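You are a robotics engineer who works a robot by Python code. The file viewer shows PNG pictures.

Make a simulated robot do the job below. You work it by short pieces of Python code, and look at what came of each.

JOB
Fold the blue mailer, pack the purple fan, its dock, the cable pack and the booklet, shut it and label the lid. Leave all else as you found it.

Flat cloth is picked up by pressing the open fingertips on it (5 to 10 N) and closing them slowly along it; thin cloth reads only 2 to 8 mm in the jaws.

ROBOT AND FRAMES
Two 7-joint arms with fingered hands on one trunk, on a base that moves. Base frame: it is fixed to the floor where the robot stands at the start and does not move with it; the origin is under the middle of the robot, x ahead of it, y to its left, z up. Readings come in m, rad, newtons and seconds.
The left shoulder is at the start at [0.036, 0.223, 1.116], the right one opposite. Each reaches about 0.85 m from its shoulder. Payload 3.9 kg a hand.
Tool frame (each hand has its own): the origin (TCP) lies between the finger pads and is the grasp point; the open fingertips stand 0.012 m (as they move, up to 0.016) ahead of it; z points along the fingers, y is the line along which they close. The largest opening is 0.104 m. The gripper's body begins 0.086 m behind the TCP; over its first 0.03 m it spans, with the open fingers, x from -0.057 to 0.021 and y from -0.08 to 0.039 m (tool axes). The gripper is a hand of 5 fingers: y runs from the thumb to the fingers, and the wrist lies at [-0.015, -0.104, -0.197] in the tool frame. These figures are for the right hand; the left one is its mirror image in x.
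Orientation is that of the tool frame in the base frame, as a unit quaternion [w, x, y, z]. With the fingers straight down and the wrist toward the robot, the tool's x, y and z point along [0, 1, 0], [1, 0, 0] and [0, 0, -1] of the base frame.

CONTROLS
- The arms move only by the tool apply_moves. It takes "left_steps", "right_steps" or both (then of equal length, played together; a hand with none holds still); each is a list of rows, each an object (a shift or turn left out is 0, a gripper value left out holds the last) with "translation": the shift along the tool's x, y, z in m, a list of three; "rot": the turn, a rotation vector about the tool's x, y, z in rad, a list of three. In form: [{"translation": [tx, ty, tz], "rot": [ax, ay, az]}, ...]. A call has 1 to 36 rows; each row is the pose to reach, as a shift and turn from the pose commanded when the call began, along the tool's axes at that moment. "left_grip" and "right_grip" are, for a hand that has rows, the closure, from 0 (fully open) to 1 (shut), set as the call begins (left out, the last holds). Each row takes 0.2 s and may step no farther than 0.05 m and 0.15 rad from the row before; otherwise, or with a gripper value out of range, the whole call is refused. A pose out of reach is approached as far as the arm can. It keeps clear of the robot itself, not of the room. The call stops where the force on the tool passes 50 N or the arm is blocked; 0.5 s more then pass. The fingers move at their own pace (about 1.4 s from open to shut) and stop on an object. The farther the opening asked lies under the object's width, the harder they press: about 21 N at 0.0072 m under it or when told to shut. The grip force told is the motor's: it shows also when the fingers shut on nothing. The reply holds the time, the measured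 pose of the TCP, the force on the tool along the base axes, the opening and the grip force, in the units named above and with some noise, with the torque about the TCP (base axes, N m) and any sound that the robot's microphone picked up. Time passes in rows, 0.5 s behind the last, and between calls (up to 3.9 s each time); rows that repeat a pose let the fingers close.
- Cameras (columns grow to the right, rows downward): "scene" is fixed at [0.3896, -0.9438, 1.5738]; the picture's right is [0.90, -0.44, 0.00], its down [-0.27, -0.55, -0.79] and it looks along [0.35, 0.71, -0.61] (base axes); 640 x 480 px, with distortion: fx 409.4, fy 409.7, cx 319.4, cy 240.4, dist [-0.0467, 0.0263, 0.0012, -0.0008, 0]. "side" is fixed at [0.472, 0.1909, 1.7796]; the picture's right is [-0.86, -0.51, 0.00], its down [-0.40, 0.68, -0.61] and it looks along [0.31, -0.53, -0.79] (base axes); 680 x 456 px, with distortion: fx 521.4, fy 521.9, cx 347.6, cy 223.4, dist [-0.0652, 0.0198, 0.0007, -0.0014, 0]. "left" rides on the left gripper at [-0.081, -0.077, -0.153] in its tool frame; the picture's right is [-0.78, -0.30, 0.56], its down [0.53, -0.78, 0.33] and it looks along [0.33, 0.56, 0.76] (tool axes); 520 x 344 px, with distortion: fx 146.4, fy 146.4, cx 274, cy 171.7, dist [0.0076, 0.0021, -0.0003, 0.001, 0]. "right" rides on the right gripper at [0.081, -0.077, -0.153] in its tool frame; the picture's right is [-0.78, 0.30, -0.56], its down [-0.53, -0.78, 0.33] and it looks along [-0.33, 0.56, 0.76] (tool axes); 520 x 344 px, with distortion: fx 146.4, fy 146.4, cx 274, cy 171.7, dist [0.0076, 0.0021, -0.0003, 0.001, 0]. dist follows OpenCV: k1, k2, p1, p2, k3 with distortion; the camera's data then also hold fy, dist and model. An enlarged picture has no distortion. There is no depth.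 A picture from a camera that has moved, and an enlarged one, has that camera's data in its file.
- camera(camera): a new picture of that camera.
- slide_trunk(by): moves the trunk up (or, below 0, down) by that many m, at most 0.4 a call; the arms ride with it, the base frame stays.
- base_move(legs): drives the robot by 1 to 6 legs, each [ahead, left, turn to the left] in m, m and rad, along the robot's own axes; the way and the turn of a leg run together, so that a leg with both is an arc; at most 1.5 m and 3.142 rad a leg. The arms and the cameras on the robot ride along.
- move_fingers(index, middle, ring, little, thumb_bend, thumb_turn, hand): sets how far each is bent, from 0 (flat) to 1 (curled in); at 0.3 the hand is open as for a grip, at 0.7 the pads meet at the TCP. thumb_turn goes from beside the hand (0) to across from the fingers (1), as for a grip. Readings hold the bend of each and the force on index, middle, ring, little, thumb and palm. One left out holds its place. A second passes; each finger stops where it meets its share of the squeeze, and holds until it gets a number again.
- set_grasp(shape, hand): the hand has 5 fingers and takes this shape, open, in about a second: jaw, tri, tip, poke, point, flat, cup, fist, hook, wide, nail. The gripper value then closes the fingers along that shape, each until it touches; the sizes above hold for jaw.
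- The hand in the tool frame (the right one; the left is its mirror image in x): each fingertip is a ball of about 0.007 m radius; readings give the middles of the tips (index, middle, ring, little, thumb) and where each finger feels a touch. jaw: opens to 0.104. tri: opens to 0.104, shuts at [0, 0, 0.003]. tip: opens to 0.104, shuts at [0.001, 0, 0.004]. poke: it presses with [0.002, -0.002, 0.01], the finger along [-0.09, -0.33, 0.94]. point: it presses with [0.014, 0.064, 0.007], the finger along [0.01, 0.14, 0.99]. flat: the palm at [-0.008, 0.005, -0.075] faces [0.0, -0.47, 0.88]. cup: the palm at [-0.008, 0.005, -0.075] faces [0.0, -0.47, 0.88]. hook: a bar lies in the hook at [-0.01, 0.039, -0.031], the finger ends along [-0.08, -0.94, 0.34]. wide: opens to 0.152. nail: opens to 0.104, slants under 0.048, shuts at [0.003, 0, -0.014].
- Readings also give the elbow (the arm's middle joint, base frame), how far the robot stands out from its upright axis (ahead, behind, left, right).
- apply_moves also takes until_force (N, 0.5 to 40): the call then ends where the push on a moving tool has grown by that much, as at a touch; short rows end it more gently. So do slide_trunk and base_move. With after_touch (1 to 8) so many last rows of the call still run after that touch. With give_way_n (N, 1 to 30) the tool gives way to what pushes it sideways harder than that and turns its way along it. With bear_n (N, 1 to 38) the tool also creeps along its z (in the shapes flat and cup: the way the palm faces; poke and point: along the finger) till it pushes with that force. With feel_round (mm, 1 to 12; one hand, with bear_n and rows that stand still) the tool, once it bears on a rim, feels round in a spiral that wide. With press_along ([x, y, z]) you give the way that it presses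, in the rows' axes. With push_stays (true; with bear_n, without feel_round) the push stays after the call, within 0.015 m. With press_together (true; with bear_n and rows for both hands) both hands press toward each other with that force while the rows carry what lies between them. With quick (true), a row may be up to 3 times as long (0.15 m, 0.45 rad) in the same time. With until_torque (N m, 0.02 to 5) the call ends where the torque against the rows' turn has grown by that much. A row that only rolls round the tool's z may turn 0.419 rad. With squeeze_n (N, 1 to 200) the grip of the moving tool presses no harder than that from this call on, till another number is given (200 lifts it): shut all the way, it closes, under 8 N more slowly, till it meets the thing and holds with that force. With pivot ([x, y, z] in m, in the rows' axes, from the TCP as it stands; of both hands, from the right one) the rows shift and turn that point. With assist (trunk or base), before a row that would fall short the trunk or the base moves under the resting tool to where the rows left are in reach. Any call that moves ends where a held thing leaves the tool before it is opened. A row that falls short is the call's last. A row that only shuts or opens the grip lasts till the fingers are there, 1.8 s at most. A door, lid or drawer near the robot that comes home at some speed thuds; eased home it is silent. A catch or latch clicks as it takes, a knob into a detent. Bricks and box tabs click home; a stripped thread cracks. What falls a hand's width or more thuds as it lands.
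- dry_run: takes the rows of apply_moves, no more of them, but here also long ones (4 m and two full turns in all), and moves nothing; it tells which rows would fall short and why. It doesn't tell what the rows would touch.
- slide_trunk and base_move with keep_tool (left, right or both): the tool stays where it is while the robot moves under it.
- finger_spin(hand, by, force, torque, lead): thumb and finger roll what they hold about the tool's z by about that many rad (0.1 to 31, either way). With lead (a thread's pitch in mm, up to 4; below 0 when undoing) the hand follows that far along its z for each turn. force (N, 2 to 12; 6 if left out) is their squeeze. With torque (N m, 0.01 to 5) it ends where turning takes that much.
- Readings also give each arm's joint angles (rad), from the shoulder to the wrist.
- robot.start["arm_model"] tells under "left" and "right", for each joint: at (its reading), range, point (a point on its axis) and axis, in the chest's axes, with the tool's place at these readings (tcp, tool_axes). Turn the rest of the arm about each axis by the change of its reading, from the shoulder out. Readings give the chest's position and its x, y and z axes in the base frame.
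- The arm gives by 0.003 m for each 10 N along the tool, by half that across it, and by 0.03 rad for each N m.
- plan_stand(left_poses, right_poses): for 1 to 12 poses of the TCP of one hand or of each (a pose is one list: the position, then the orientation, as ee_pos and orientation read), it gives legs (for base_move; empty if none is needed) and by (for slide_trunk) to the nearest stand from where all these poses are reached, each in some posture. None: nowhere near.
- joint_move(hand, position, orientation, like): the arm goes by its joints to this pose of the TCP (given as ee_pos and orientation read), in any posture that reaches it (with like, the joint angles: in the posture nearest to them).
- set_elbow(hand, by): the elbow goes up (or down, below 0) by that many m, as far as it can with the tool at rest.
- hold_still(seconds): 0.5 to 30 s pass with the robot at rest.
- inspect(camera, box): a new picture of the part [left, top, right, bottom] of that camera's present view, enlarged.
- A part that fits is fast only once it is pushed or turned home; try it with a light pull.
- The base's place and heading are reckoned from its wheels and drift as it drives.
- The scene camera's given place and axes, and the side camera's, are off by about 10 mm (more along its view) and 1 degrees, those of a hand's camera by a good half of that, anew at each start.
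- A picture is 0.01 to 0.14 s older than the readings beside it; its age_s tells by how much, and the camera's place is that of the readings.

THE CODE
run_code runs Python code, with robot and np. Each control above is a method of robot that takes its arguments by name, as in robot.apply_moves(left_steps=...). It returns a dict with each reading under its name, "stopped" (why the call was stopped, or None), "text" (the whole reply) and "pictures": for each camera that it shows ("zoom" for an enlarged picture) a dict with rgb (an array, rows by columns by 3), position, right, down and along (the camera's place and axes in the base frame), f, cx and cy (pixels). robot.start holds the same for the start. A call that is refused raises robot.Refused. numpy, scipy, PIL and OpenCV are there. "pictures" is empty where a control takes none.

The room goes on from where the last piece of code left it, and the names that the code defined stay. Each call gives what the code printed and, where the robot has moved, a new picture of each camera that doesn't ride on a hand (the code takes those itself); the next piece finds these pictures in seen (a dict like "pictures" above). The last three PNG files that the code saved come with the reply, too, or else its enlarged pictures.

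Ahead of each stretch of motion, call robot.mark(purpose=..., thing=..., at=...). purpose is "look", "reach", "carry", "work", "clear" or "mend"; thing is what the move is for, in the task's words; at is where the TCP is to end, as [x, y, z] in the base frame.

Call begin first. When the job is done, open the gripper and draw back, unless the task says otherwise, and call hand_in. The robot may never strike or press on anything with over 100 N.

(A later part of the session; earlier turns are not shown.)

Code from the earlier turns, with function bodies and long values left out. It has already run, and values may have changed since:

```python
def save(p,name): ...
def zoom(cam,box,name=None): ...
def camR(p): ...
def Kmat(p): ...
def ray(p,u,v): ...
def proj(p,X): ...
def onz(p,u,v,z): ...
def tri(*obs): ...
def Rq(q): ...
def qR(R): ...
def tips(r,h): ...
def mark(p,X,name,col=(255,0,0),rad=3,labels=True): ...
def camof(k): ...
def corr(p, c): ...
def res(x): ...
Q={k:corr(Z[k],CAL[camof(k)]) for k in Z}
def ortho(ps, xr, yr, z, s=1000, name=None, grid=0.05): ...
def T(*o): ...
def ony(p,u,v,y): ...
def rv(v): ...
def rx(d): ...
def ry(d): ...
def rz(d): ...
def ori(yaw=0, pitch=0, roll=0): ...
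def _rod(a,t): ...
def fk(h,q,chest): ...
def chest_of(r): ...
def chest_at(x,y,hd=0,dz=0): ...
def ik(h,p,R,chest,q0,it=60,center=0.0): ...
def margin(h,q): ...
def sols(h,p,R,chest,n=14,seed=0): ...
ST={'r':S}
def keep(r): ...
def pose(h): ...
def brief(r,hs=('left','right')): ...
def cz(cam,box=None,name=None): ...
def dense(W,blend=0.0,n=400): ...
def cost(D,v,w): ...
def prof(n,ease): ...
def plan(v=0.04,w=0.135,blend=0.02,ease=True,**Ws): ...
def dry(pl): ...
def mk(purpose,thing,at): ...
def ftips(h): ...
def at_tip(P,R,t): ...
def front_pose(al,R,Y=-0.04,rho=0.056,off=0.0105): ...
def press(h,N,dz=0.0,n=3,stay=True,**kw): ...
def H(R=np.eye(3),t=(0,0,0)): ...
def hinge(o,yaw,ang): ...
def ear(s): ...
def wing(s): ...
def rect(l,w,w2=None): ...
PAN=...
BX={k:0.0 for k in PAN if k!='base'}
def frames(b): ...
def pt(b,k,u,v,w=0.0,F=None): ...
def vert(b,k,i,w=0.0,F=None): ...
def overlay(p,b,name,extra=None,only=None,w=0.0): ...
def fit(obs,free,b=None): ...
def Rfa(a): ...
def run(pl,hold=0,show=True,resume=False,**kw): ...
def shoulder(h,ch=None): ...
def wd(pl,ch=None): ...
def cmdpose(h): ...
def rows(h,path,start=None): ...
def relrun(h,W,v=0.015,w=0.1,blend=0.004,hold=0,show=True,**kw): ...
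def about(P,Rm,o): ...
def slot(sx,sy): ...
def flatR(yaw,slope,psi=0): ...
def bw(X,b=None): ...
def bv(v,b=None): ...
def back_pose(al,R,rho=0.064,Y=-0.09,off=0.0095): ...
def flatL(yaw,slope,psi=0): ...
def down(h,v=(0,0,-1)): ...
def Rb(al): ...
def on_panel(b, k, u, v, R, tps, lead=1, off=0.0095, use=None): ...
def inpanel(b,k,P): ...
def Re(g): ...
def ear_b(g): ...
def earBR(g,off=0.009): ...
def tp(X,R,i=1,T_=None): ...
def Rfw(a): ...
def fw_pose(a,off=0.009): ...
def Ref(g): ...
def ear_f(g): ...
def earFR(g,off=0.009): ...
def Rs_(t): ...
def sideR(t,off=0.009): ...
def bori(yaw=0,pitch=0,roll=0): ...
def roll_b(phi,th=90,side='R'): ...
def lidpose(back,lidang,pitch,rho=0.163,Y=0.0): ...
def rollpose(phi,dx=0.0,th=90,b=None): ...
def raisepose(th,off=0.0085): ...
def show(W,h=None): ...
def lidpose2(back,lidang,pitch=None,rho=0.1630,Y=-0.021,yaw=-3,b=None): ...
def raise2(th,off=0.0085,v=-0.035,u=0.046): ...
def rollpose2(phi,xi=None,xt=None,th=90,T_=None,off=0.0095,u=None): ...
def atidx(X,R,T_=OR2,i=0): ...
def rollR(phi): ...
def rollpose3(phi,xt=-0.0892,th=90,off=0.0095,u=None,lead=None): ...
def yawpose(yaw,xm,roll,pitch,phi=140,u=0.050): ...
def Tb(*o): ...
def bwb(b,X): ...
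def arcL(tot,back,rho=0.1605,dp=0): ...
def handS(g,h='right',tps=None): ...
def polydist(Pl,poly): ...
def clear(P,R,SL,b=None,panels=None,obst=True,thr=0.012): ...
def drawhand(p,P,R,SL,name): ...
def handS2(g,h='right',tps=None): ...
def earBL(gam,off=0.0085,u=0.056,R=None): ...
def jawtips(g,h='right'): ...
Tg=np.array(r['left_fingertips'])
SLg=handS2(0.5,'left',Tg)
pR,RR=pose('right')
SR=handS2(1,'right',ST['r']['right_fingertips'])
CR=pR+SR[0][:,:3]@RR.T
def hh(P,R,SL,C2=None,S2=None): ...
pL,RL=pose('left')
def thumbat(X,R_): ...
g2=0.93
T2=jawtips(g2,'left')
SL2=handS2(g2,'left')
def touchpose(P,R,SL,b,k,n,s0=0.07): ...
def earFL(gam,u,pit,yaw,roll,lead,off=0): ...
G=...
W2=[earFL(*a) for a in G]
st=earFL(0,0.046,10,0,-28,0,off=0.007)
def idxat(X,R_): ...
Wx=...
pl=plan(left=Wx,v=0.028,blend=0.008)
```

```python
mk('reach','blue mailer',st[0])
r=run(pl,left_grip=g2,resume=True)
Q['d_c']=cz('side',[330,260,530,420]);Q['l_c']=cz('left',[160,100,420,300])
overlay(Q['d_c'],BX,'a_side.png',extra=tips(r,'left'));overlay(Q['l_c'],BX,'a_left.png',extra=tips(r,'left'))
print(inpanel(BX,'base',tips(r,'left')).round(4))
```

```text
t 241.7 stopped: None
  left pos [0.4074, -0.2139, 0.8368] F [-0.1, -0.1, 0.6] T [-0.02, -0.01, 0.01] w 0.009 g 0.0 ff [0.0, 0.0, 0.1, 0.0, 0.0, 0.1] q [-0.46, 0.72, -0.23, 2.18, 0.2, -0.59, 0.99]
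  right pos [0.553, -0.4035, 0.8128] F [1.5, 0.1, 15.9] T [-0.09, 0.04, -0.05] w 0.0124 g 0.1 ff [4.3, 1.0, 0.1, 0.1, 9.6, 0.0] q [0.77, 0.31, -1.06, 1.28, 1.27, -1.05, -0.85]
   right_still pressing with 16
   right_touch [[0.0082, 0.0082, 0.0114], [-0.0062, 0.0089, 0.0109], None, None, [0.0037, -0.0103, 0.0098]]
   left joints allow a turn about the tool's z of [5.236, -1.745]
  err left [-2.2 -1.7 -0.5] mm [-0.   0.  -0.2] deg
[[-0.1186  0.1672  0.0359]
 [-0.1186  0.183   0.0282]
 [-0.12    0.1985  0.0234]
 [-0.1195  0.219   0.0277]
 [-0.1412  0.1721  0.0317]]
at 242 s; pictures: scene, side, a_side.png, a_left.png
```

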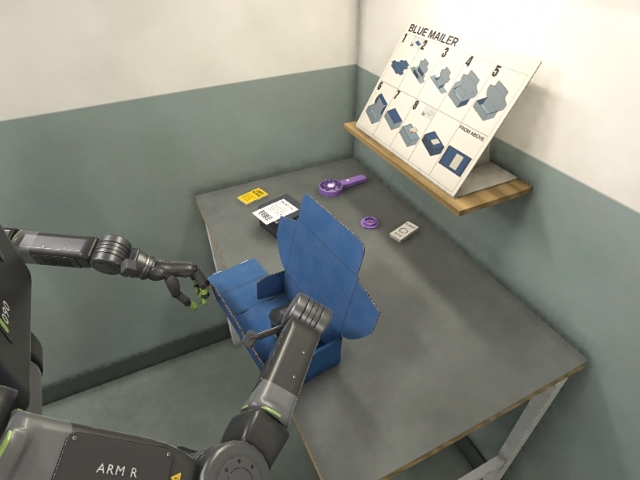

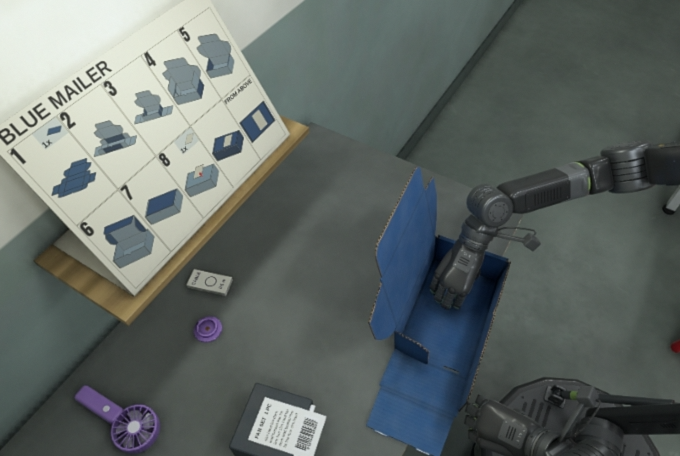

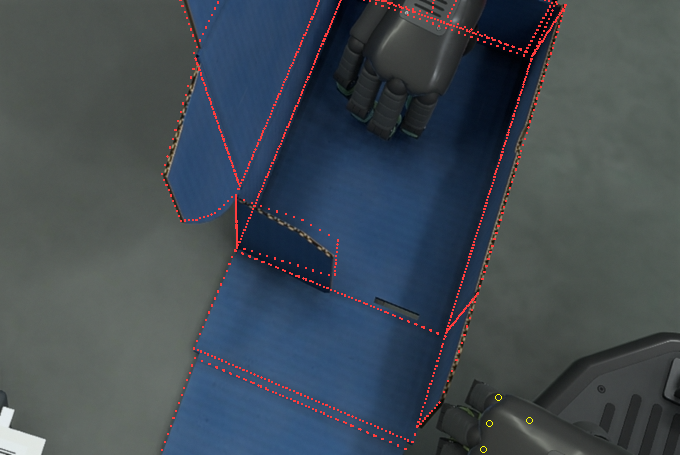

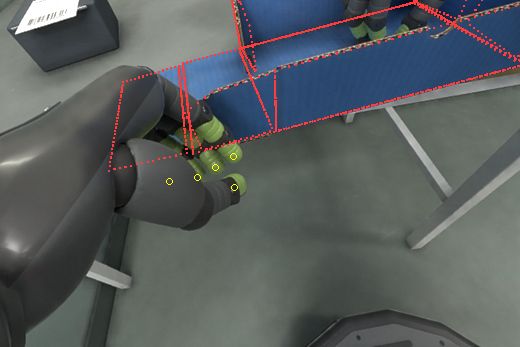

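```python
BX['eBL']=84
G[-1]=(161,0.054,-16,30,-20,4)
W2=[earFL(*a) for a in G]
for a,(P,R_) in zip(G,W2): print(a[0],clear(P,R_,SL2,dict(BX,eFL=a[0])))
pl=plan(left=W2,v=0.016,w=0.09,blend=0.004)
mk('work','blue mailer',W2[-1][0])
r=run(pl)
bl=dict(BX,eFL=161)
Q['d_c']=cz('side',[330,260,530,420]);Q['l_c']=cz('left',[160,100,420,300])
overlay(Q['d_c'],bl,'a_side.png',extra=tips(r,'left'));overlay(Q['l_c'],bl,'a_left.png',extra=tips(r,'left'))
print(inpanel(BX,'base',tips(r,'left')).round(4))
```

```text
4 [('eFL', 'f0', 0)]
25 [('eFL', 'f0', 0)]
50 [('eFL', 'f0', 0)]
75 [('eFL', 'f0', 0)]
100 [('eFL', 'thumb', 0), ('eBL', 'f0', 5)]
120 [('eFL', 'thumb', 0), ('eBL', 'f0', 2)]
140 [('eFL', 'thumb', 0), ('eBL', 'f0', 2)]
161 [('eFL', 'thumb', 0), ('eBL', 'f1', 11)]
t 245.6 stopped: None
  left pos [0.5093, -0.2941, 0.8459] F [1.0, -0.2, -0.1] T [-0.01, 0.0, -0.03] w 0.0086 g 0.0 ff [0.0, 0.0, 0.0, 0.0, 0.8, 0.0] q [0.19, 0.36, -0.5, 1.95, 0.2, -1.48, 1.25]
  right pos [0.5531, -0.4036, 0.8128] F [0.2, 0.4, 15.3] T [-0.04, 0.05, -0.01] w 0.0124 g 0.3 ff [4.4, 1.2, 0.0, 0.0, 9.9, 0.0] q [0.77, 0.31, -1.06, 1.28, 1.27, -1.05, -0.85]
   left_touch [None, None, None, None, [0.0001, -0.0306, -0.0184]]
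   right_still pressing with 16
   right_touch [[0.0085, 0.0079, 0.0111], [-0.007, 0.0093, 0.0105], None, None, [0.0039, -0.0101, 0.0093]]
   left joints allow a turn about the tool's z of [4.014, -0.698]
  err left [1.2 0.1 1.4] mm [0.  0.1 0.2] deg
[[-0.0267  0.0801  0.0406]
 [-0.0339  0.0949  0.034 ]
 [-0.042   0.1088  0.0317]
 [-0.0461  0.1285  0.0374]
 [-0.049   0.0765  0.0451]]
at 246 s; pictures: scene, side, a_side.png, a_left.png
```

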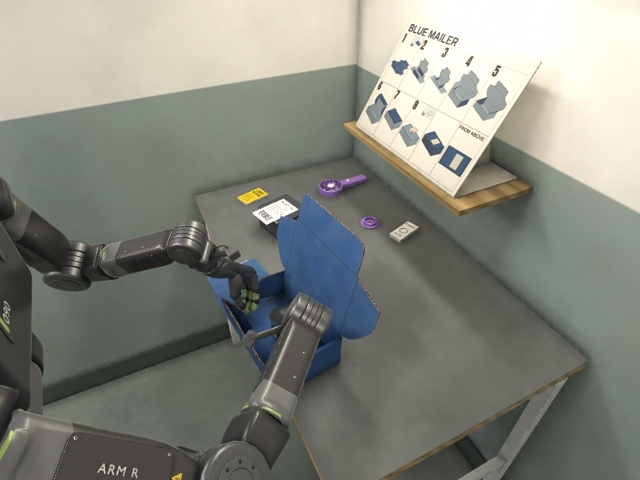

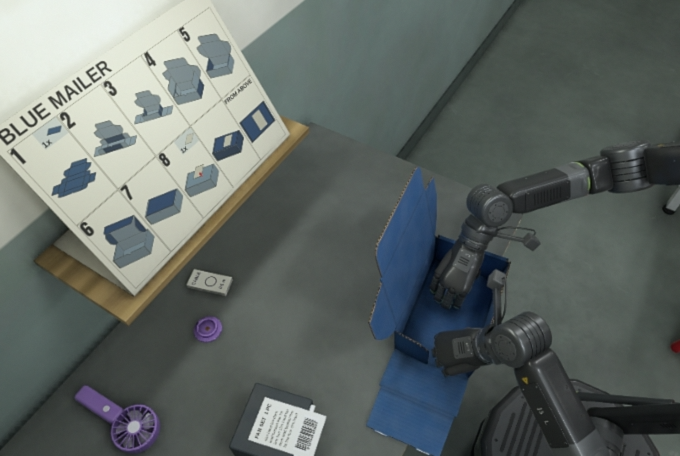

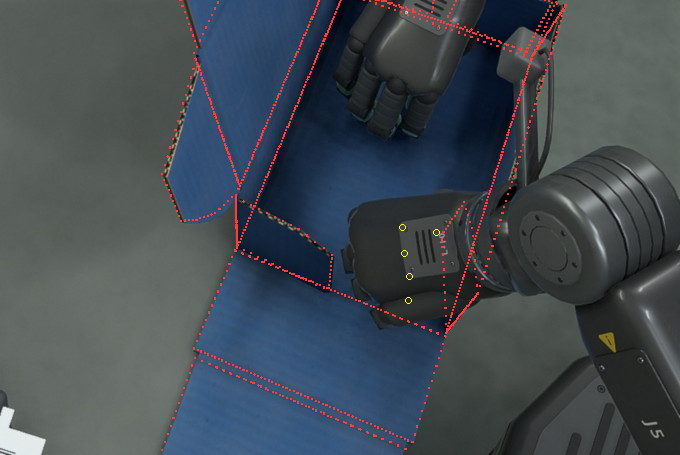

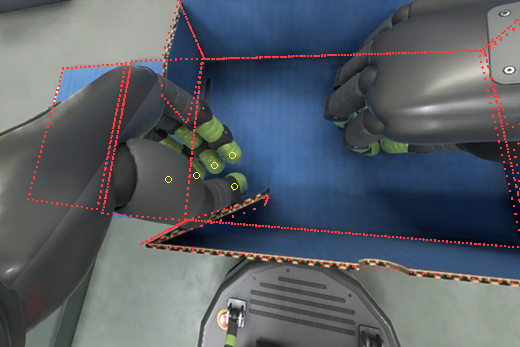

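```python
BX['eFL']=82
def lb(th,phi=0):
    b=roll_b(phi,th,'L');e=np.interp(th,[40,80],[83,90]);b.update(eFL=e,eBL=e);return b
def touchmulti(P,R,SL,b,ks,n,s0=0.06):
    F=frames(b)
    def dmin(s):
        C=P+s*n+SL[0][:,:3]@R.T
        return min((polydist((C-F[k][:3,3])@F[k][:3,:3],PAN[k][3])-SL[0][:,3]).min() for k in ks)
    s=s0
    while dmin(s)>0.0002 and s>-0.05: s-=0.0005
    return (P+s*n,R)
SF=(SLg[0][np.char.startswith(SLg[1],'f')],SLg[1][np.char.startswith(SLg[1],'f')])
def flapL(th,phi,u,X,yaw,pit,roll,off=0):
    b=lb(th,phi);R_=bori(yaw,pit,roll)
    P,_=on_panel(b,'iL',u,-X,R_,Tg,lead=0,use=[0],off=0.009)
    n=-frames(b)['iL'][:3,2];P,_=touchmulti(P,R_,SF,b,['iL'],n,s0=0.045 if phi<100 else 0.015);return (P+off*n,R_)
print(inpanel(BX,'base',pt(BX,'iL',0.03,0.05)))
K=[(0,0,0.018,-0.052,-22,64,-10),(12,0,0.022,-0.048,-30,62,-10),(28,0,0.028,-0.042,-44,58,-9),(46,0,0.034,-0.032,-60,53,-6),(68,0,0.042,-0.018,-78,48,-3),(90,0,0.048,-0.008,-90,45,0),
 (90,20,0.049,-0.006,-90,42,0),(90,42,0.048,-0.005,-90,36,0),(90,65,0.045,-0.004,-90,27,0),(90,90,0.042,-0.003,-90,16,0),(90,115,0.043,-0.002,-90,7,0),(90,140,0.050,-0.002,-90,1,0),(90,160,0.057,-0.002,-90,0,0)]
WK=[flapL(*k) for k in K]
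for k,(P,R_) in zip(K,WK): print(k[:2],inpanel(BX,'base',P+Tg@R_.T)[[0,2,4]].round(3).tolist(),clear(P,R_,SLg,lb(*k[:2])),hh(P,R_,SLg))
pL,RL=pose('left')
un=flapL(*K[0],off=0.010)
Wx=[earFL(*G[6]),earFL(*G[4],off=0.004),(earFL(*G[3])[0]+bv([-0.012,0.035,0.002]),bori(-2,12,-26)),(bw([-0.135,0.225,0.015]),bori(-15,40,-16)),(un[0]+bv([-0.055,0.0,0.0]),un[1]),un]
pl=plan(left=Wx,v=0.034,w=0.14,blend=0.012)
for i,(P,R_) in enumerate(pl['left']): print(inpanel(BX,'base',P+Tg@R_.T)[[0,2,4]].round(3).tolist(),clear(P,R_,SLg if i>3 else SL2,BX))
dry(pl);wd(pl);dry(plan(left=Wx+WK));wd(plan(left=WK))
```

```text
[[-0.05    0.2405  0.    ]]
(0, 0) [[-0.052, 0.229, -0.036], [-0.043, 0.26, -0.04], [-0.082, 0.236, -0.097]] [('iL', 'f1', 0)] ('f0', 'f0', 225)
(12, 0) [[-0.048, 0.237, -0.012], [-0.035, 0.268, -0.016], [-0.078, 0.25, -0.071]] [('iL', 'f0', 0), ('table', 'f2', 10)] ('f0', 'f0', 226)
(28, 0) [[-0.042, 0.238, 0.028], [-0.022, 0.264, 0.025], [-0.07, 0.262, -0.029]] [('iL', 'f0', 0)] ('f0', 'f0', 220)
(46, 0) [[-0.032, 0.22, 0.074], [-0.005, 0.239, 0.073], [-0.052, 0.256, 0.02]] [('iL', 'f0', 0)] ('f0', 'f0', 201)
(68, 0) [[-0.018, 0.182, 0.114], [0.014, 0.192, 0.115], [-0.024, 0.227, 0.064]] [('iL', 'f0', 0)] ('f0', 'palm', 164)
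(90, 0) [[-0.008, 0.134, 0.133], [0.025, 0.137, 0.136], [-0.002, 0.182, 0.086]] [('iL', 'f1', 0)] ('f0', 'palm', 121)
(90, 20) [[-0.006, 0.115, 0.134], [0.027, 0.118, 0.137], [0.0, 0.166, 0.089]] [('iL', 'f1', 0)] ('f0', 'palm', 103)
(90, 42) [[-0.005, 0.097, 0.126], [0.028, 0.099, 0.129], [0.001, 0.152, 0.086]] [('iL', 'f1', 0)] ('f0', 'palm', 83)
(90, 65) [[-0.004, 0.084, 0.11], [0.029, 0.086, 0.113], [0.002, 0.145, 0.08]] [('oL', 'thumb', 10), ('sL', 'thumb', 10), ('iL', 'f1', 0)] ('f0', 'palm', 67)
(90, 90) [[-0.003, 0.078, 0.09], [0.03, 0.079, 0.094], [0.003, 0.143, 0.072]] [('oL', 'thumb', 8), ('sL', 'thumb', 10), ('iL', 'f1', 0)] ('f0', 'palm', 57)
(90, 115) [[-0.002, 0.077, 0.07], [0.031, 0.078, 0.073], [0.004, 0.144, 0.062]] [('oL', 'thumb', 9), ('iL', 'f1', 0)] ('f1', 'palm', 51)
(90, 140) [[-0.002, 0.081, 0.046], [0.031, 0.081, 0.05], [0.004, 0.148, 0.046]] [('iL', 'f1', 0)] ('f1', 'palm', 50)
(90, 160) [[-0.002, 0.092, 0.028], [0.031, 0.092, 0.032], [0.004, 0.16, 0.029]] [('iL', 'f1', 0)] ('f1', 'f1', 60)
[[-0.001, 0.103, 0.036], [-0.016, 0.131, 0.027], [-0.065, 0.082, 0.049]] [('eFL', 'f2', -9), ('eBL', 'f1', 4)]
[[0.002, 0.117, 0.039], [-0.01, 0.146, 0.029], [-0.064, 0.102, 0.047]] [('eFL', 'f1', -8), ('eBL', 'f0', 1)]
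[[0.001, 0.127, 0.042], [-0.006, 0.158, 0.031], [-0.066, 0.12, 0.045]] [('eFL', 'thumb', -10), ('eBL', 'f0', 4)]
[[-0.007, 0.149, 0.046], [-0.011, 0.18, 0.035], [-0.075, 0.147, 0.042]] [('eFL', 'f0', 7)]
[[-0.021, 0.174, 0.051], [-0.022, 0.206, 0.04], [-0.088, 0.176, 0.038]] []
[[-0.042, 0.189, 0.048], [-0.04, 0.221, 0.038], [-0.106, 0.192, 0.027]] []
[[-0.065, 0.199, 0.044], [-0.062, 0.231, 0.035], [-0.126, 0.204, 0.014]] []
[[-0.089, 0.209, 0.038], [-0.084, 0.241, 0.031], [-0.145, 0.216, 0.001]] []
[[-0.107, 0.217, 0.027], [-0.1, 0.249, 0.021], [-0.157, 0.225, -0.017]] []
[[-0.107, 0.221, 0.003], [-0.1, 0.253, -0.003], [-0.151, 0.229, -0.048]] []
[[-0.107, 0.225, -0.023], [-0.099, 0.257, -0.028], [-0.144, 0.233, -0.08]] []
[[-0.095, 0.228, -0.045], [-0.086, 0.26, -0.049], [-0.125, 0.236, -0.106]] []
[[-0.067, 0.228, -0.046], [-0.058, 0.26, -0.05], [-0.097, 0.236, -0.107]] []
[[-0.052, 0.229, -0.046], [-0.043, 0.26, -0.05], [-0.082, 0.236, -0.107]] [('iL', 'f0', 10)]
14 rows: every row is in reach
left fingertips at the last pose, as now bent (base frame): [[0.469, -0.15, 0.735], [0.474, -0.134, 0.733], [0.475, -0.117, 0.732], [0.47, -0.098, 0.736], [0.46, -0.145, 0.715]]
left wrist dist [0.38 0.38 0.38 0.37 0.36 0.36 0.37 0.38 0.41 0.46 0.52 0.57 0.58 0.58]
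29 rows: every row is in reach
left fingertips at the last pose, as now bent (base frame): [[0.542, -0.257, 0.829], [0.559, -0.256, 0.829], [0.575, -0.254, 0.833], [0.591, -0.255, 0.846], [0.545, -0.234, 0.831]]
left wrist dist [0.38 0.38 0.37 0.38 0.39 0.41 0.43 0.46 0.49 0.52 0.56 0.56 0.55 0.54 0.53 0.53 0.53 0.54 0.54 0.55 0.54 0.52 0.51 0.5  0.5  0.5  0.51]
at 246 s; pictures: scene, side
```

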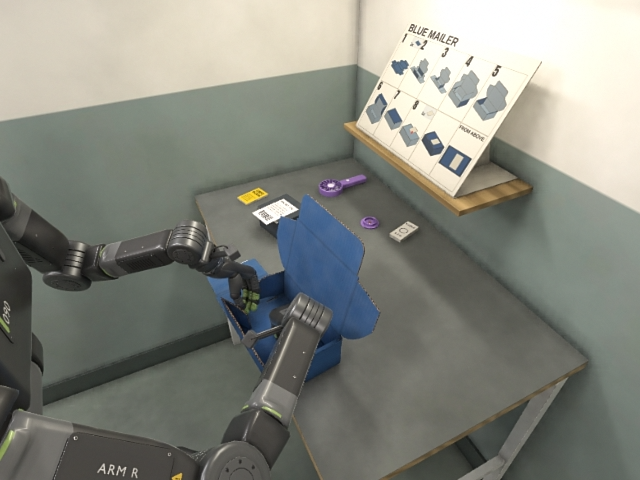

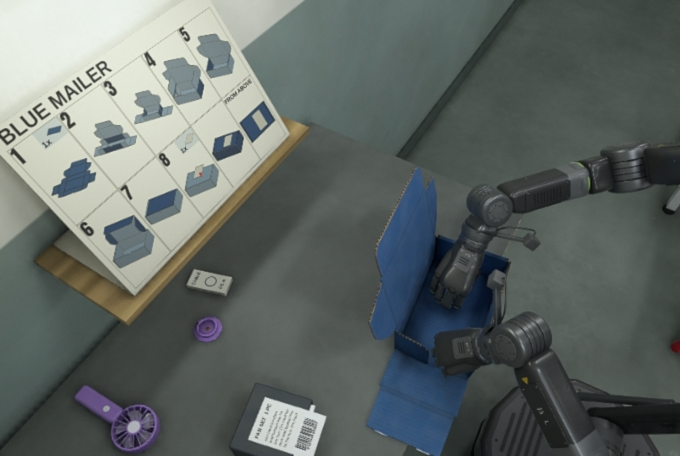

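```python
for i,(P,R_) in enumerate(pl['left']): print(i,clear(P,R_,SL2,BX),end=';')
mk('reach','blue mailer',un[0])
r=run(pl,resume=True)
Q['d_c']=cz('side',[330,260,530,456]);Q['l_c']=cz('left',[160,40,420,260]);Q['s_c']=cz('scene',[130,220,330,380])
overlay(Q['d_c'],BX,'a_side.png',extra=tips(r,'left'));overlay(Q['l_c'],BX,'a_left.png',extra=tips(r,'left'));overlay(Q['s_c'],BX,'a_scene.png',extra=tips(r,'left'))
print(inpanel(BX,'base',tips(r,'left')).round(4))
```

```text
0 [('eFL', 'f2', -9), ('eBL', 'f1', 4)];1 [('eFL', 'f1', -8), ('eBL', 'f0', 1)];2 [('eFL', 'thumb', -10), ('eBL', 'f0', 4)];3 [('eFL', 'f0', 7)];4 [];5 [];6 [];7 [];8 [];9 [];10 [];11 [];12 [];13 [];t 249.3 stopped: None
  left pos [0.4618, -0.1425, 0.728] F [-0.2, 0.1, 0.6] T [0.02, -0.02, 0.04] w 0.0083 g 0.1 ff [0.0, 0.0, 0.0, 0.0, 0.1, 0.0] q [-0.18, 0.27, -0.02, 0.94, -0.19, 1.07, 0.56]
  right pos [0.5535, -0.4041, 0.8138] F [0.5, -1.6, 16.8] T [-0.03, 0.07, -0.01] w 0.0124 g 0.8 ff [4.9, 1.1, 0.0, 0.0, 10.4, 0.1] q [0.77, 0.31, -1.06, 1.28, 1.27, -1.05, -0.85]
   right_still pressing with 16
   right_touch [[0.009, 0.0085, 0.0109], [-0.0053, 0.0098, 0.0107], None, None, [0.0031, -0.0101, 0.0115]]
   left joints allow a turn about the tool's z of [3.491, -1.396]
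  err left [-0.1  2.4  0.8] mm [ 0.3  0.1 -0.3] deg
[[-0.0633  0.2313 -0.0655]
 [-0.0558  0.2472 -0.0674]
 [-0.0528  0.263  -0.0695]
 [-0.0561  0.2831 -0.064 ]
 [-0.071   0.2367 -0.0849]]
at 249 s; pictures: scene, side, a_side.png, a_left.png, a_scene.png
```

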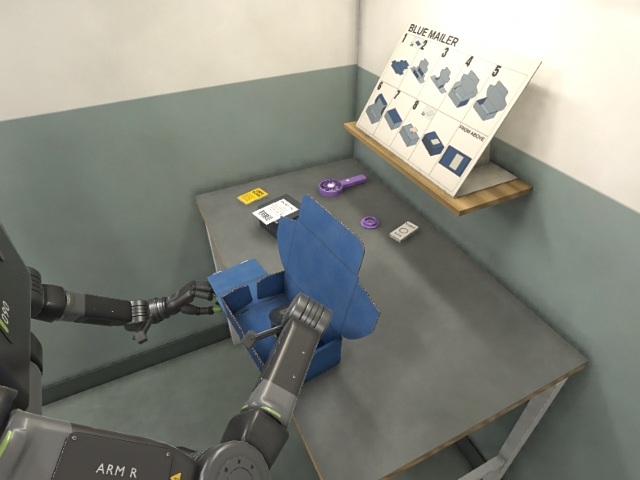

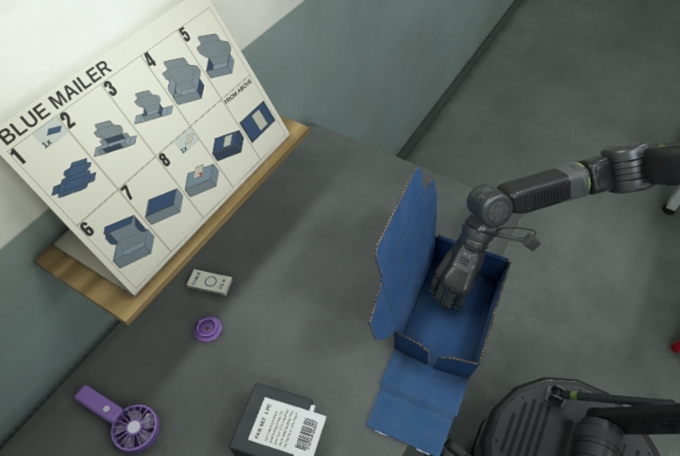

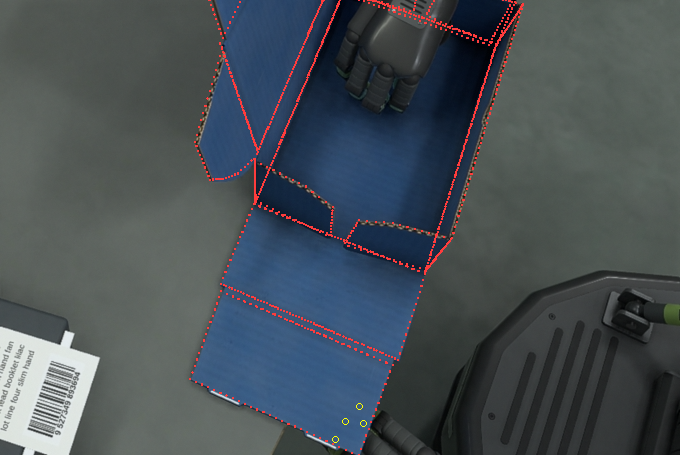

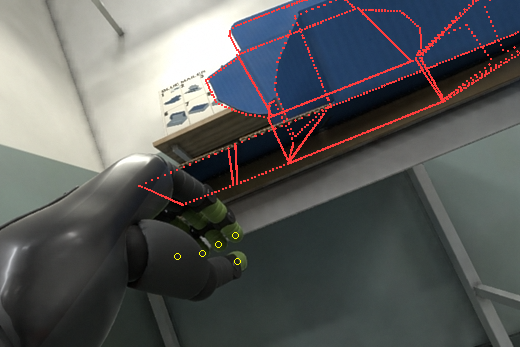

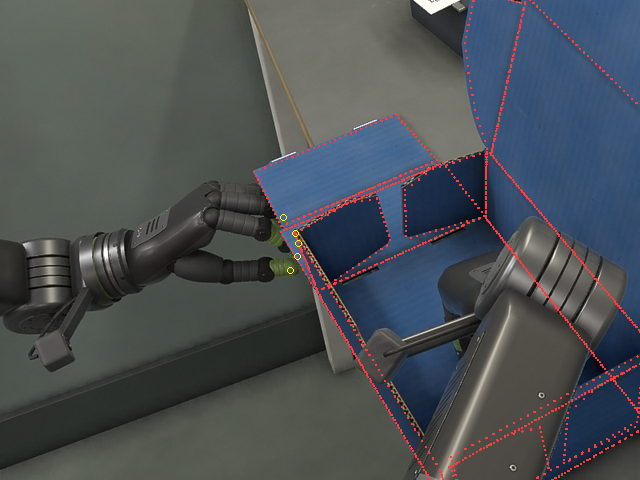

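```python
pl=plan(left=WK[:6],v=0.022,w=0.11,blend=0.006)
pl['left']=[pose('left')]+pl['left']
mk('work','blue mailer',WK[5][0])
r=run(pl,left_grip=0.5)
bl=lb(90)
Q['d_c']=cz('side',[330,260,530,456]);Q['l_c']=cz('left',[160,40,420,260]);Q['s_c']=cz('scene',[130,200,330,360])
overlay(Q['d_c'],bl,'a_side.png',extra=tips(r,'left'));overlay(Q['l_c'],bl,'a_left.png',extra=tips(r,'left'));overlay(Q['s_c'],bl,'a_scene.png',extra=tips(r,'left'))
print(inpanel(BX,'base',tips(r,'left')).round(4))
```

```text
t 253.6 stopped: None
  left pos [0.5376, -0.2134, 0.9114] F [-0.3, 0.7, 0.0] T [-0.02, -0.02, 0.01] w 0.0524 g 0.1 ff [0.4, 0.4, 0.0, 0.1, 0.1, 0.1] q [0.56, 0.75, -0.7, 1.13, -0.72, 1.33, 1.36]
  right pos [0.5538, -0.404, 0.8138] F [-0.8, -1.3, 16.9] T [-0.07, 0.06, 0.04] w 0.0124 g 0.6 ff [4.1, 1.5, 0.1, 0.0, 10.6, 0.1] q [0.77, 0.31, -1.06, 1.28, 1.27, -1.05, -0.85]
   left_touch [[-0.0098, 0.0341, 0.0124], [0.0072, 0.0403, 0.0079], None, None, None]
   right_still pressing with 16
   right_touch [[0.0096, 0.0082, 0.0111], [-0.0073, 0.0094, 0.0114], None, None, [0.004, -0.0103, 0.0116]]
   left joints allow a turn about the tool's z of [4.887, -1.222]
  err left [ 1.1 -0.4 -2.8] mm [-0.1 -0.3  0.1] deg
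[[-0.0062  0.1334  0.1301]
 [ 0.0102  0.133   0.1309]
 [ 0.0264  0.1368  0.1337]
 [ 0.0415  0.1429  0.1443]
 [-0.001   0.1822  0.083 ]]
at 254 s; pictures: scene, side, a_side.png, a_left.png, a_scene.png
```

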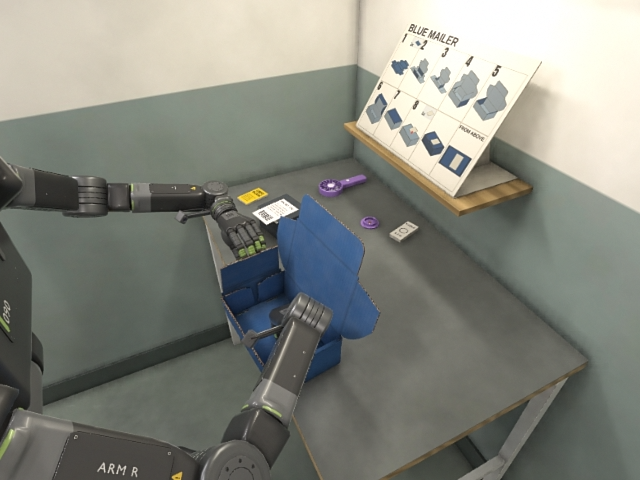

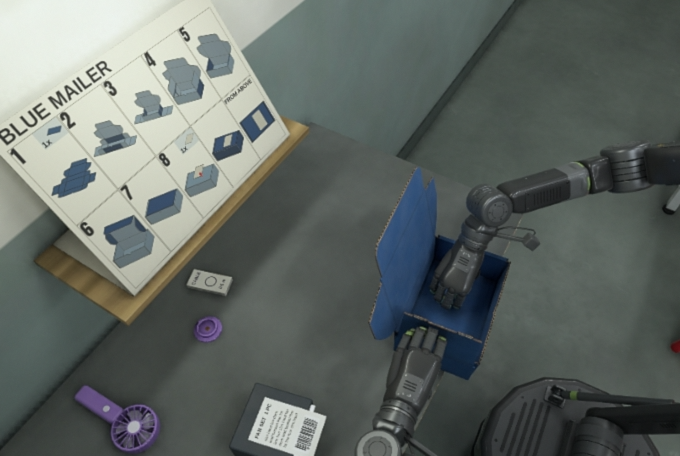

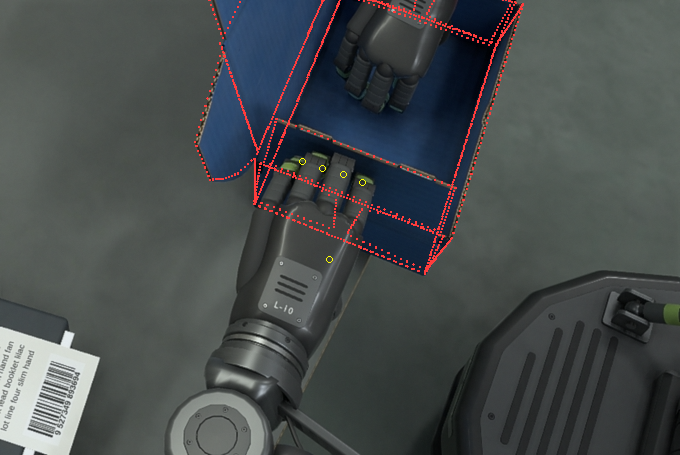

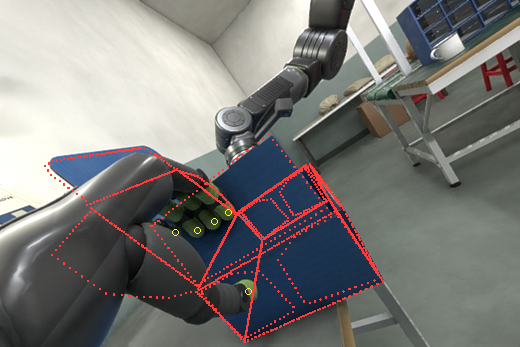

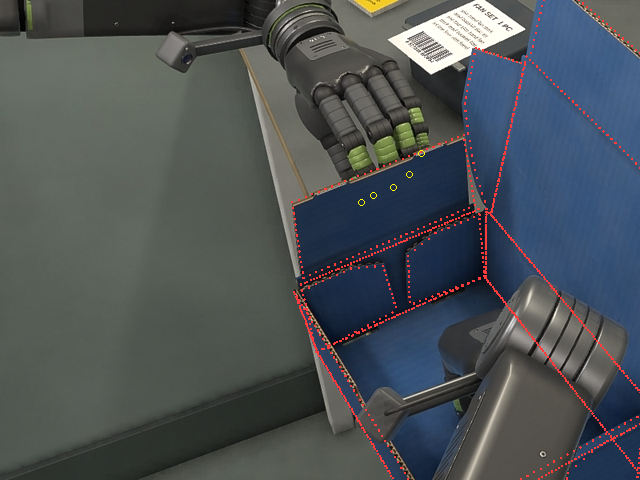

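```python
pl=plan(left=WK[6:],v=0.013,w=0.08,blend=0.004)
mk('work','blue mailer',WK[-1][0])
r=run(pl)
bl=lb(90,160)
Q['d_c']=cz('side',[330,260,530,456]);Q['l_c']=cz('left',[160,80,420,300]);Q['s_c']=cz('scene',[180,230,320,350])
overlay(Q['d_c'],bl,'a_side.png',extra=tips(r,'left'));overlay(Q['l_c'],bl,'a_left.png',extra=tips(r,'left'));overlay(Q['s_c'],bl,'a_scene.png',extra=tips(r,'left'))
print(inpanel(BX,'base',tips(r,'left')).round(4))
```

```text
t 256.7 stopped: None
  left pos [0.5467, -0.2465, 0.8364] F [0.2, -1.6, 1.9] T [-0.06, -0.03, -0.01] w 0.0523 g 0.0 ff [1.6, 0.4, 0.2, 0.0, 0.0, 0.0] q [0.85, 0.71, -1.15, 1.4, -1.5, 1.04, 2.05]
  right pos [0.5538, -0.404, 0.8138] F [-1.5, 0.0, 15.2] T [-0.02, 0.07, 0.02] w 0.0124 g 0.2 ff [4.3, 1.4, 0.0, 0.1, 10.1, 0.1] q [0.77, 0.31, -1.06, 1.28, 1.27, -1.05, -0.85]
   left_touch [[-0.006, 0.0287, 0.0057], [0.0149, 0.0309, 0.0111], None, None, None]
   right_still pressing with 16
   right_touch [[0.0092, 0.0081, 0.0118], [-0.0071, 0.0102, 0.0118], None, None, [0.0036, -0.0097, 0.0116]]
   left joints allow a turn about the tool's z of [5.76, -0.524]
  err left [0.3 0.7 2.3] mm [ 0.1  0.1 -0. ] deg
[[-0.0017  0.0917  0.0305]
 [ 0.0155  0.0919  0.0305]
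 [ 0.0317  0.0926  0.0351]
 [ 0.047   0.0894  0.0467]
 [ 0.0043  0.1605  0.0318]]
at 257 s; pictures: scene, side, a_side.png, a_left.png, a_scene.png
```

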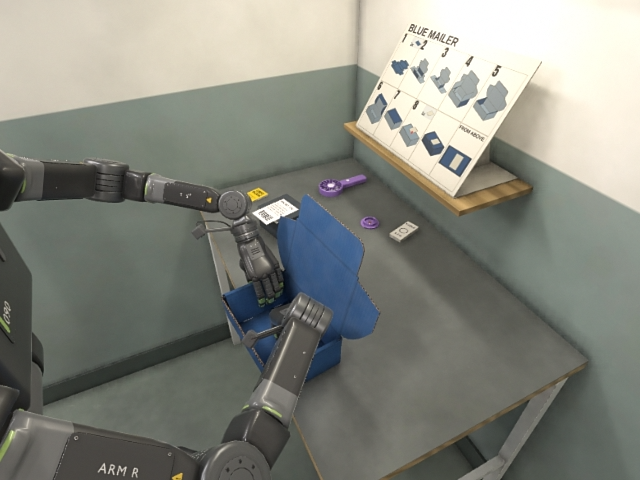

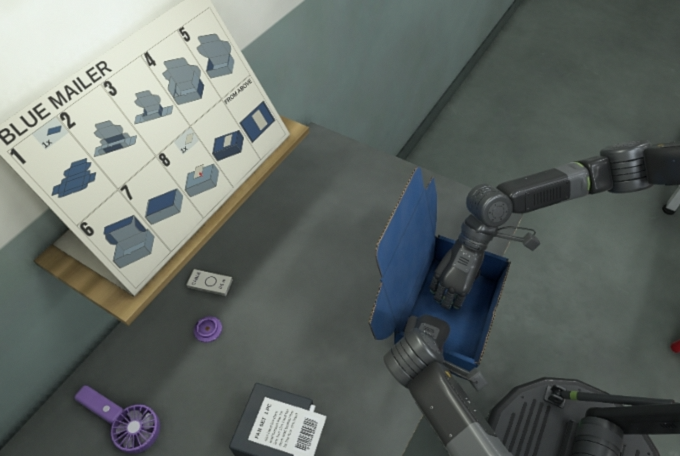

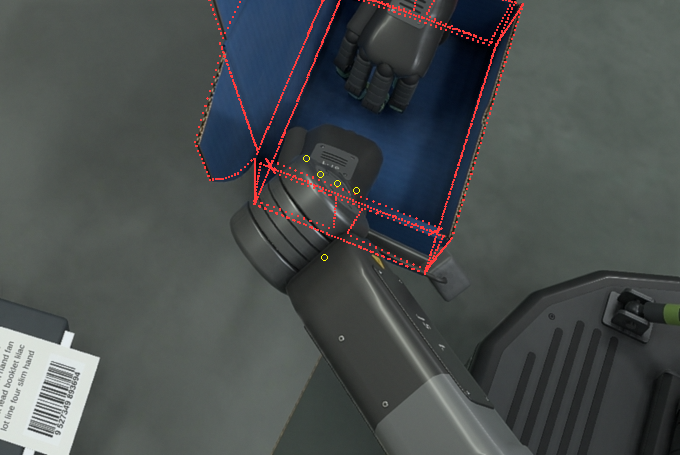

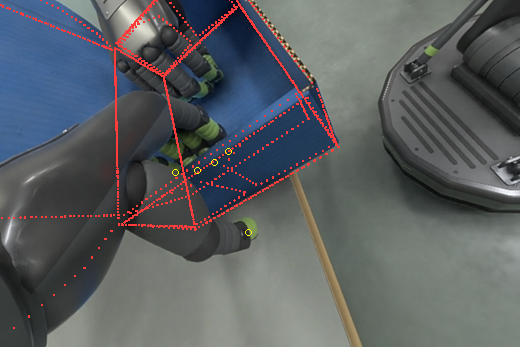

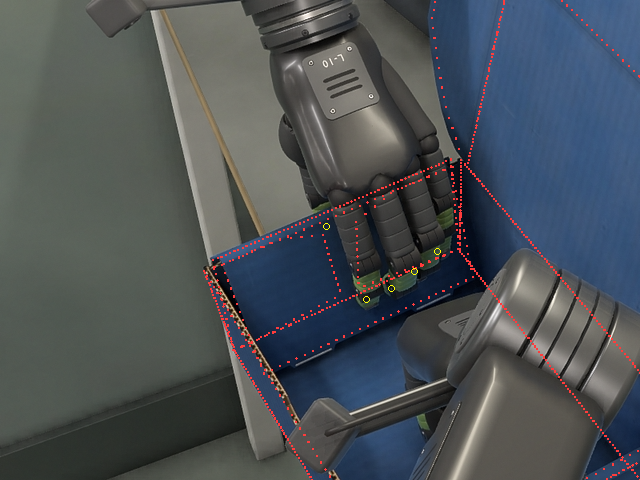

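```python
P=(bw([0.004,0.1238,0.028]),bori(-90,0,0))
pl=plan(left=[P],v=0.002)
mk('work','blue mailer',P[0])
r=run(pl,left_grip=1.0,hold=5);print(r['left_bend'])
bl=lb(90,180)
Q['l_c']=cz('left',[160,80,420,300]);Q['s_c']=cz('scene',[180,230,320,350],'a_scene.png')
overlay(Q['l_c'],bl,'a_left.png',extra=tips(r,'left'))
print(inpanel(BX,'base',tips(r,'left')).round(4))
```

```text
t 262.3 stopped: None
  left pos [0.5461, -0.2444, 0.8326] F [-1.4, 7.4, 9.8] T [-0.15, -0.02, -0.1] w 0.0256 g 21.1 ff [7.1, 4.2, 1.2, 0.1, 19.9, 0.0] q [0.84, 0.71, -1.15, 1.39, -1.5, 1.03, 2.03]
  right pos [0.5538, -0.4039, 0.8139] F [-0.2, -1.4, 14.7] T [-0.08, 0.04, -0.01] w 0.0125 g 0.0 ff [4.1, 1.0, 0.0, 0.1, 10.1, 0.0] q [0.77, 0.31, -1.06, 1.28, 1.27, -1.05, -0.85]
   left_mean force [-2.6, 7.42, 10.62]
   left_touch [[-0.0059, 0.0257, 0.0051], [0.0121, 0.0254, 0.0076], [0.0279, 0.0229, 0.0006], None, [-0.0009, 0.0012, 0.0003]]
   right_mean force [0.53, -0.71, 15.22]
   right_still pressing with 16
   right_touch [[0.0084, 0.0078, 0.0113], [-0.0065, 0.0091, 0.0108], None, None, [0.0044, -0.0103, 0.0113]]
   left joints allow a turn about the tool's z of [5.76, -0.524]
  err left [-0.4  4.2  2.8] mm [-0.1 -0.1 -0. ] deg
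[0.53, 0.54, 0.54, 0.51, 0.72, 1.0]
[[-0.0018  0.0987  0.0265]
 [ 0.0149  0.0998  0.0273]
 [ 0.0319  0.099   0.0319]
 [ 0.0458  0.0941  0.0426]
 [ 0.0029  0.1313  0.0293]]
at 262 s; pictures: scene, side, a_scene.png, a_left.png
```

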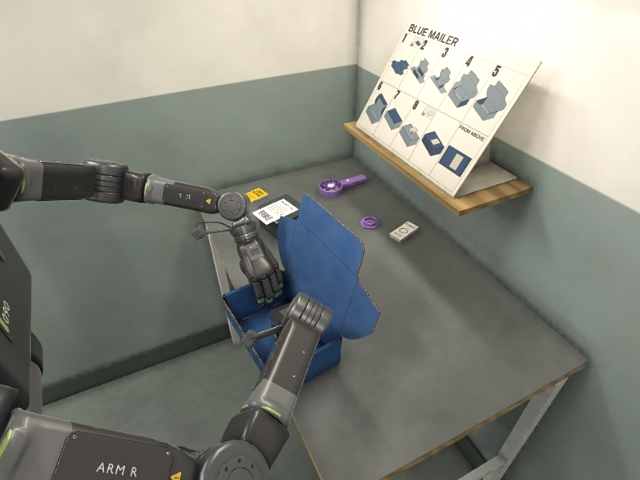

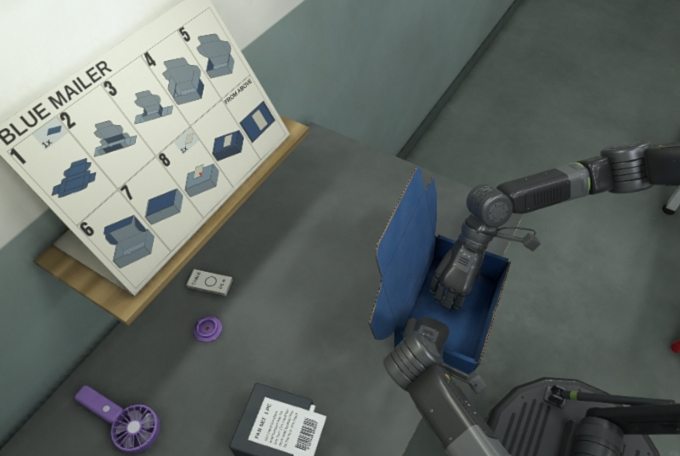

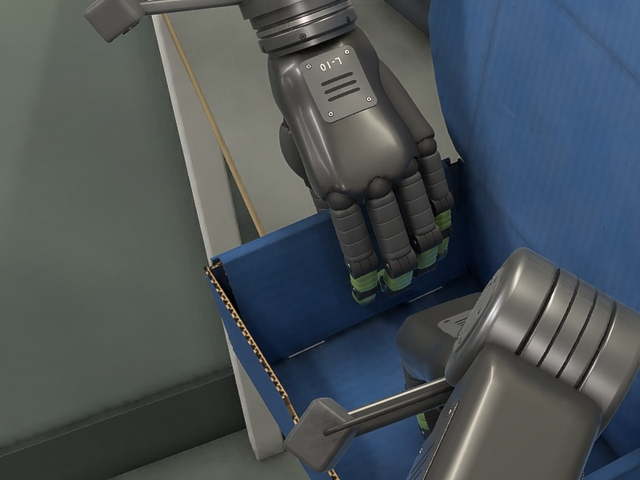

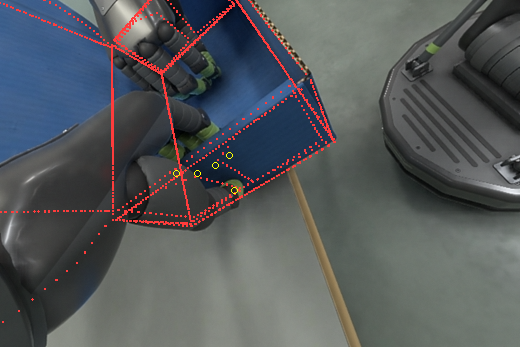

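```python
P=(bw([0.003,0.132,0.0345]),bori(-90,0,0))
pl={'left':[(cmdpose('left')[0]*0.5+P[0]*0.5,P[1]),P]}
r=run(pl,left_grip=1.0,hold=3);print(r['left_bend'])
Q['l_c']=cz('left',[160,80,420,300]);Q['s_c']=cz('scene',[180,230,320,350],'a_scene.png')
overlay(Q['l_c'],bl,'a_left.png',extra=tips(r,'left'))
print(inpanel(BX,'base',tips(r,'left')).round(4))
```

```text
t 264.1 stopped: None
  left pos [0.5449, -0.2401, 0.8362] F [0.8, 3.3, -6.4] T [0.02, 0.04, -0.04] w 0.0163 g 21.1 ff [5.0, 2.6, 0.7, 0.0, 11.8, 0.0] q [0.84, 0.73, -1.14, 1.41, -1.5, 1.04, 2.03]
  right pos [0.5535, -0.4041, 0.8136] F [-0.2, -2.1, 18.6] T [-0.14, 0.09, 0.0] w 0.0125 g 0.3 ff [3.9, 1.0, 0.0, 0.1, 12.9, 0.0] q [0.77, 0.31, -1.06, 1.29, 1.27, -1.05, -0.84]
   left_mean force [1.07, 1.82, -6.4]
   left_touch [[-0.0056, 0.0173, 0.0024], [0.0114, 0.0169, 0.0019], [0.0265, 0.0168, -0.0004], None, [-0.0001, 0.0072, 0.0011]]
   right_mean force [-1.68, -1.16, 16.94]
   right_still pressing with 16
   right_touch [[0.0104, 0.0079, 0.0103], [-0.0064, 0.0105, 0.0113], None, None, [0.0039, -0.0108, 0.011]]
   left joints allow a turn about the tool's z of [5.76, -0.698]
  err left [ 0.3  0.4 -0.1] mm [ 0.2  0.1 -0.2] deg
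[0.59, 0.6, 0.58, 0.51, 0.73, 1.0]
[[-0.0035  0.1111  0.0308]
 [ 0.0148  0.1106  0.0325]
 [ 0.0299  0.1093  0.0343]
 [ 0.0451  0.0983  0.0458]
 [ 0.0042  0.1294  0.0329]]
at 264 s; pictures: scene, side, a_scene.png, a_left.png
```

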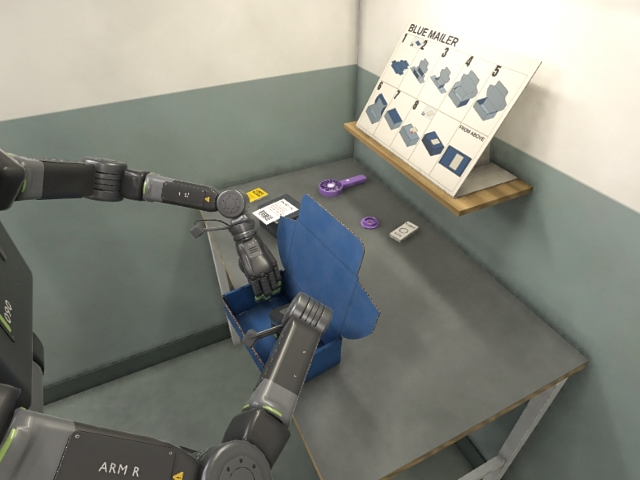

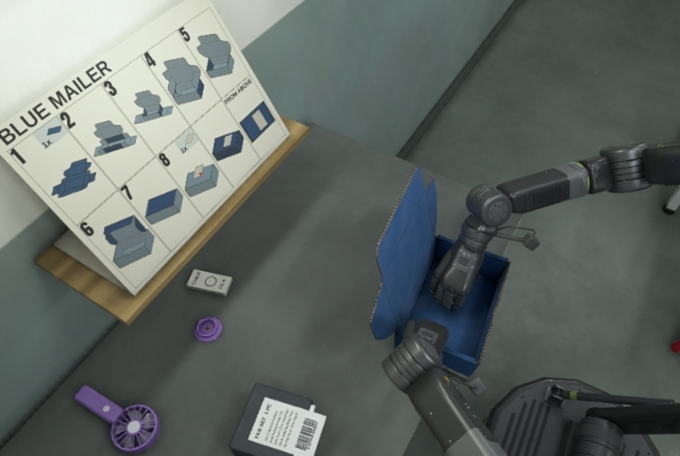

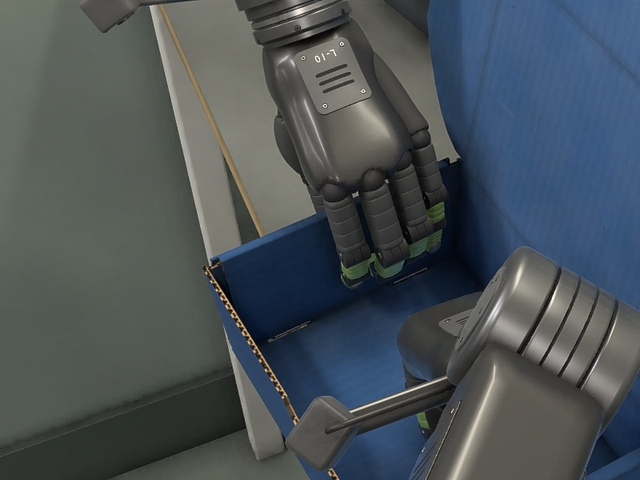

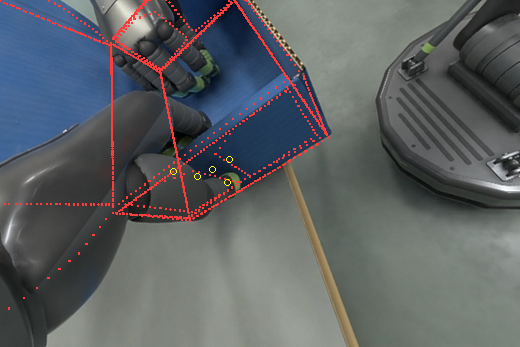

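```python
P=(bw([0.003,0.1315,0.0265]),bori(-90,0,0))
r=run({'left':[P,P]})
print(inpanel(BX,'base',tips(r,'left')).round(4))
Q['s_d']=cz('scene',[225,275,295,325],'a_scene.png')
```

```text
t 264.7 stopped: None
  left pos [0.5455, -0.2385, 0.8335] F [-4.8, 5.2, 11.7] T [-0.05, -0.03, -0.12] w 0.015 g 20.6 ff [5.9, 3.5, 2.2, 0.0, 18.0, 0.0] q [0.83, 0.72, -1.14, 1.39, -1.48, 1.03, 2.0]
  right pos [0.553, -0.4041, 0.8136] F [1.2, -1.1, 14.6] T [-0.05, 0.05, 0.0] w 0.0124 g 0.3 ff [3.9, 0.7, 0.0, 0.0, 9.4, 0.0] q [0.77, 0.31, -1.06, 1.28, 1.26, -1.05, -0.85]
   left_touch [[-0.0052, 0.0167, 0.0036], [0.0111, 0.0171, 0.0028], [0.0268, 0.017, 0.0], None, [0.0006, 0.0078, 0.0009]]
   right_still pressing with 16
   right_touch [[0.0092, 0.0077, 0.0108], [-0.0058, 0.0098, 0.0109], None, None, [0.0036, -0.011, 0.0118]]
   left joints allow a turn about the tool's z of [5.76, -0.698]
  err left [0.9 2.5 5.2] mm [-0.8 -0.4 -0.2] deg
[[-0.0027  0.1126  0.0285]
 [ 0.0153  0.1134  0.0287]
 [ 0.0308  0.1119  0.0324]
 [ 0.0458  0.1001  0.044 ]
 [ 0.005   0.1309  0.0302]]
at 265 s; pictures: scene, side, a_scene.png
```

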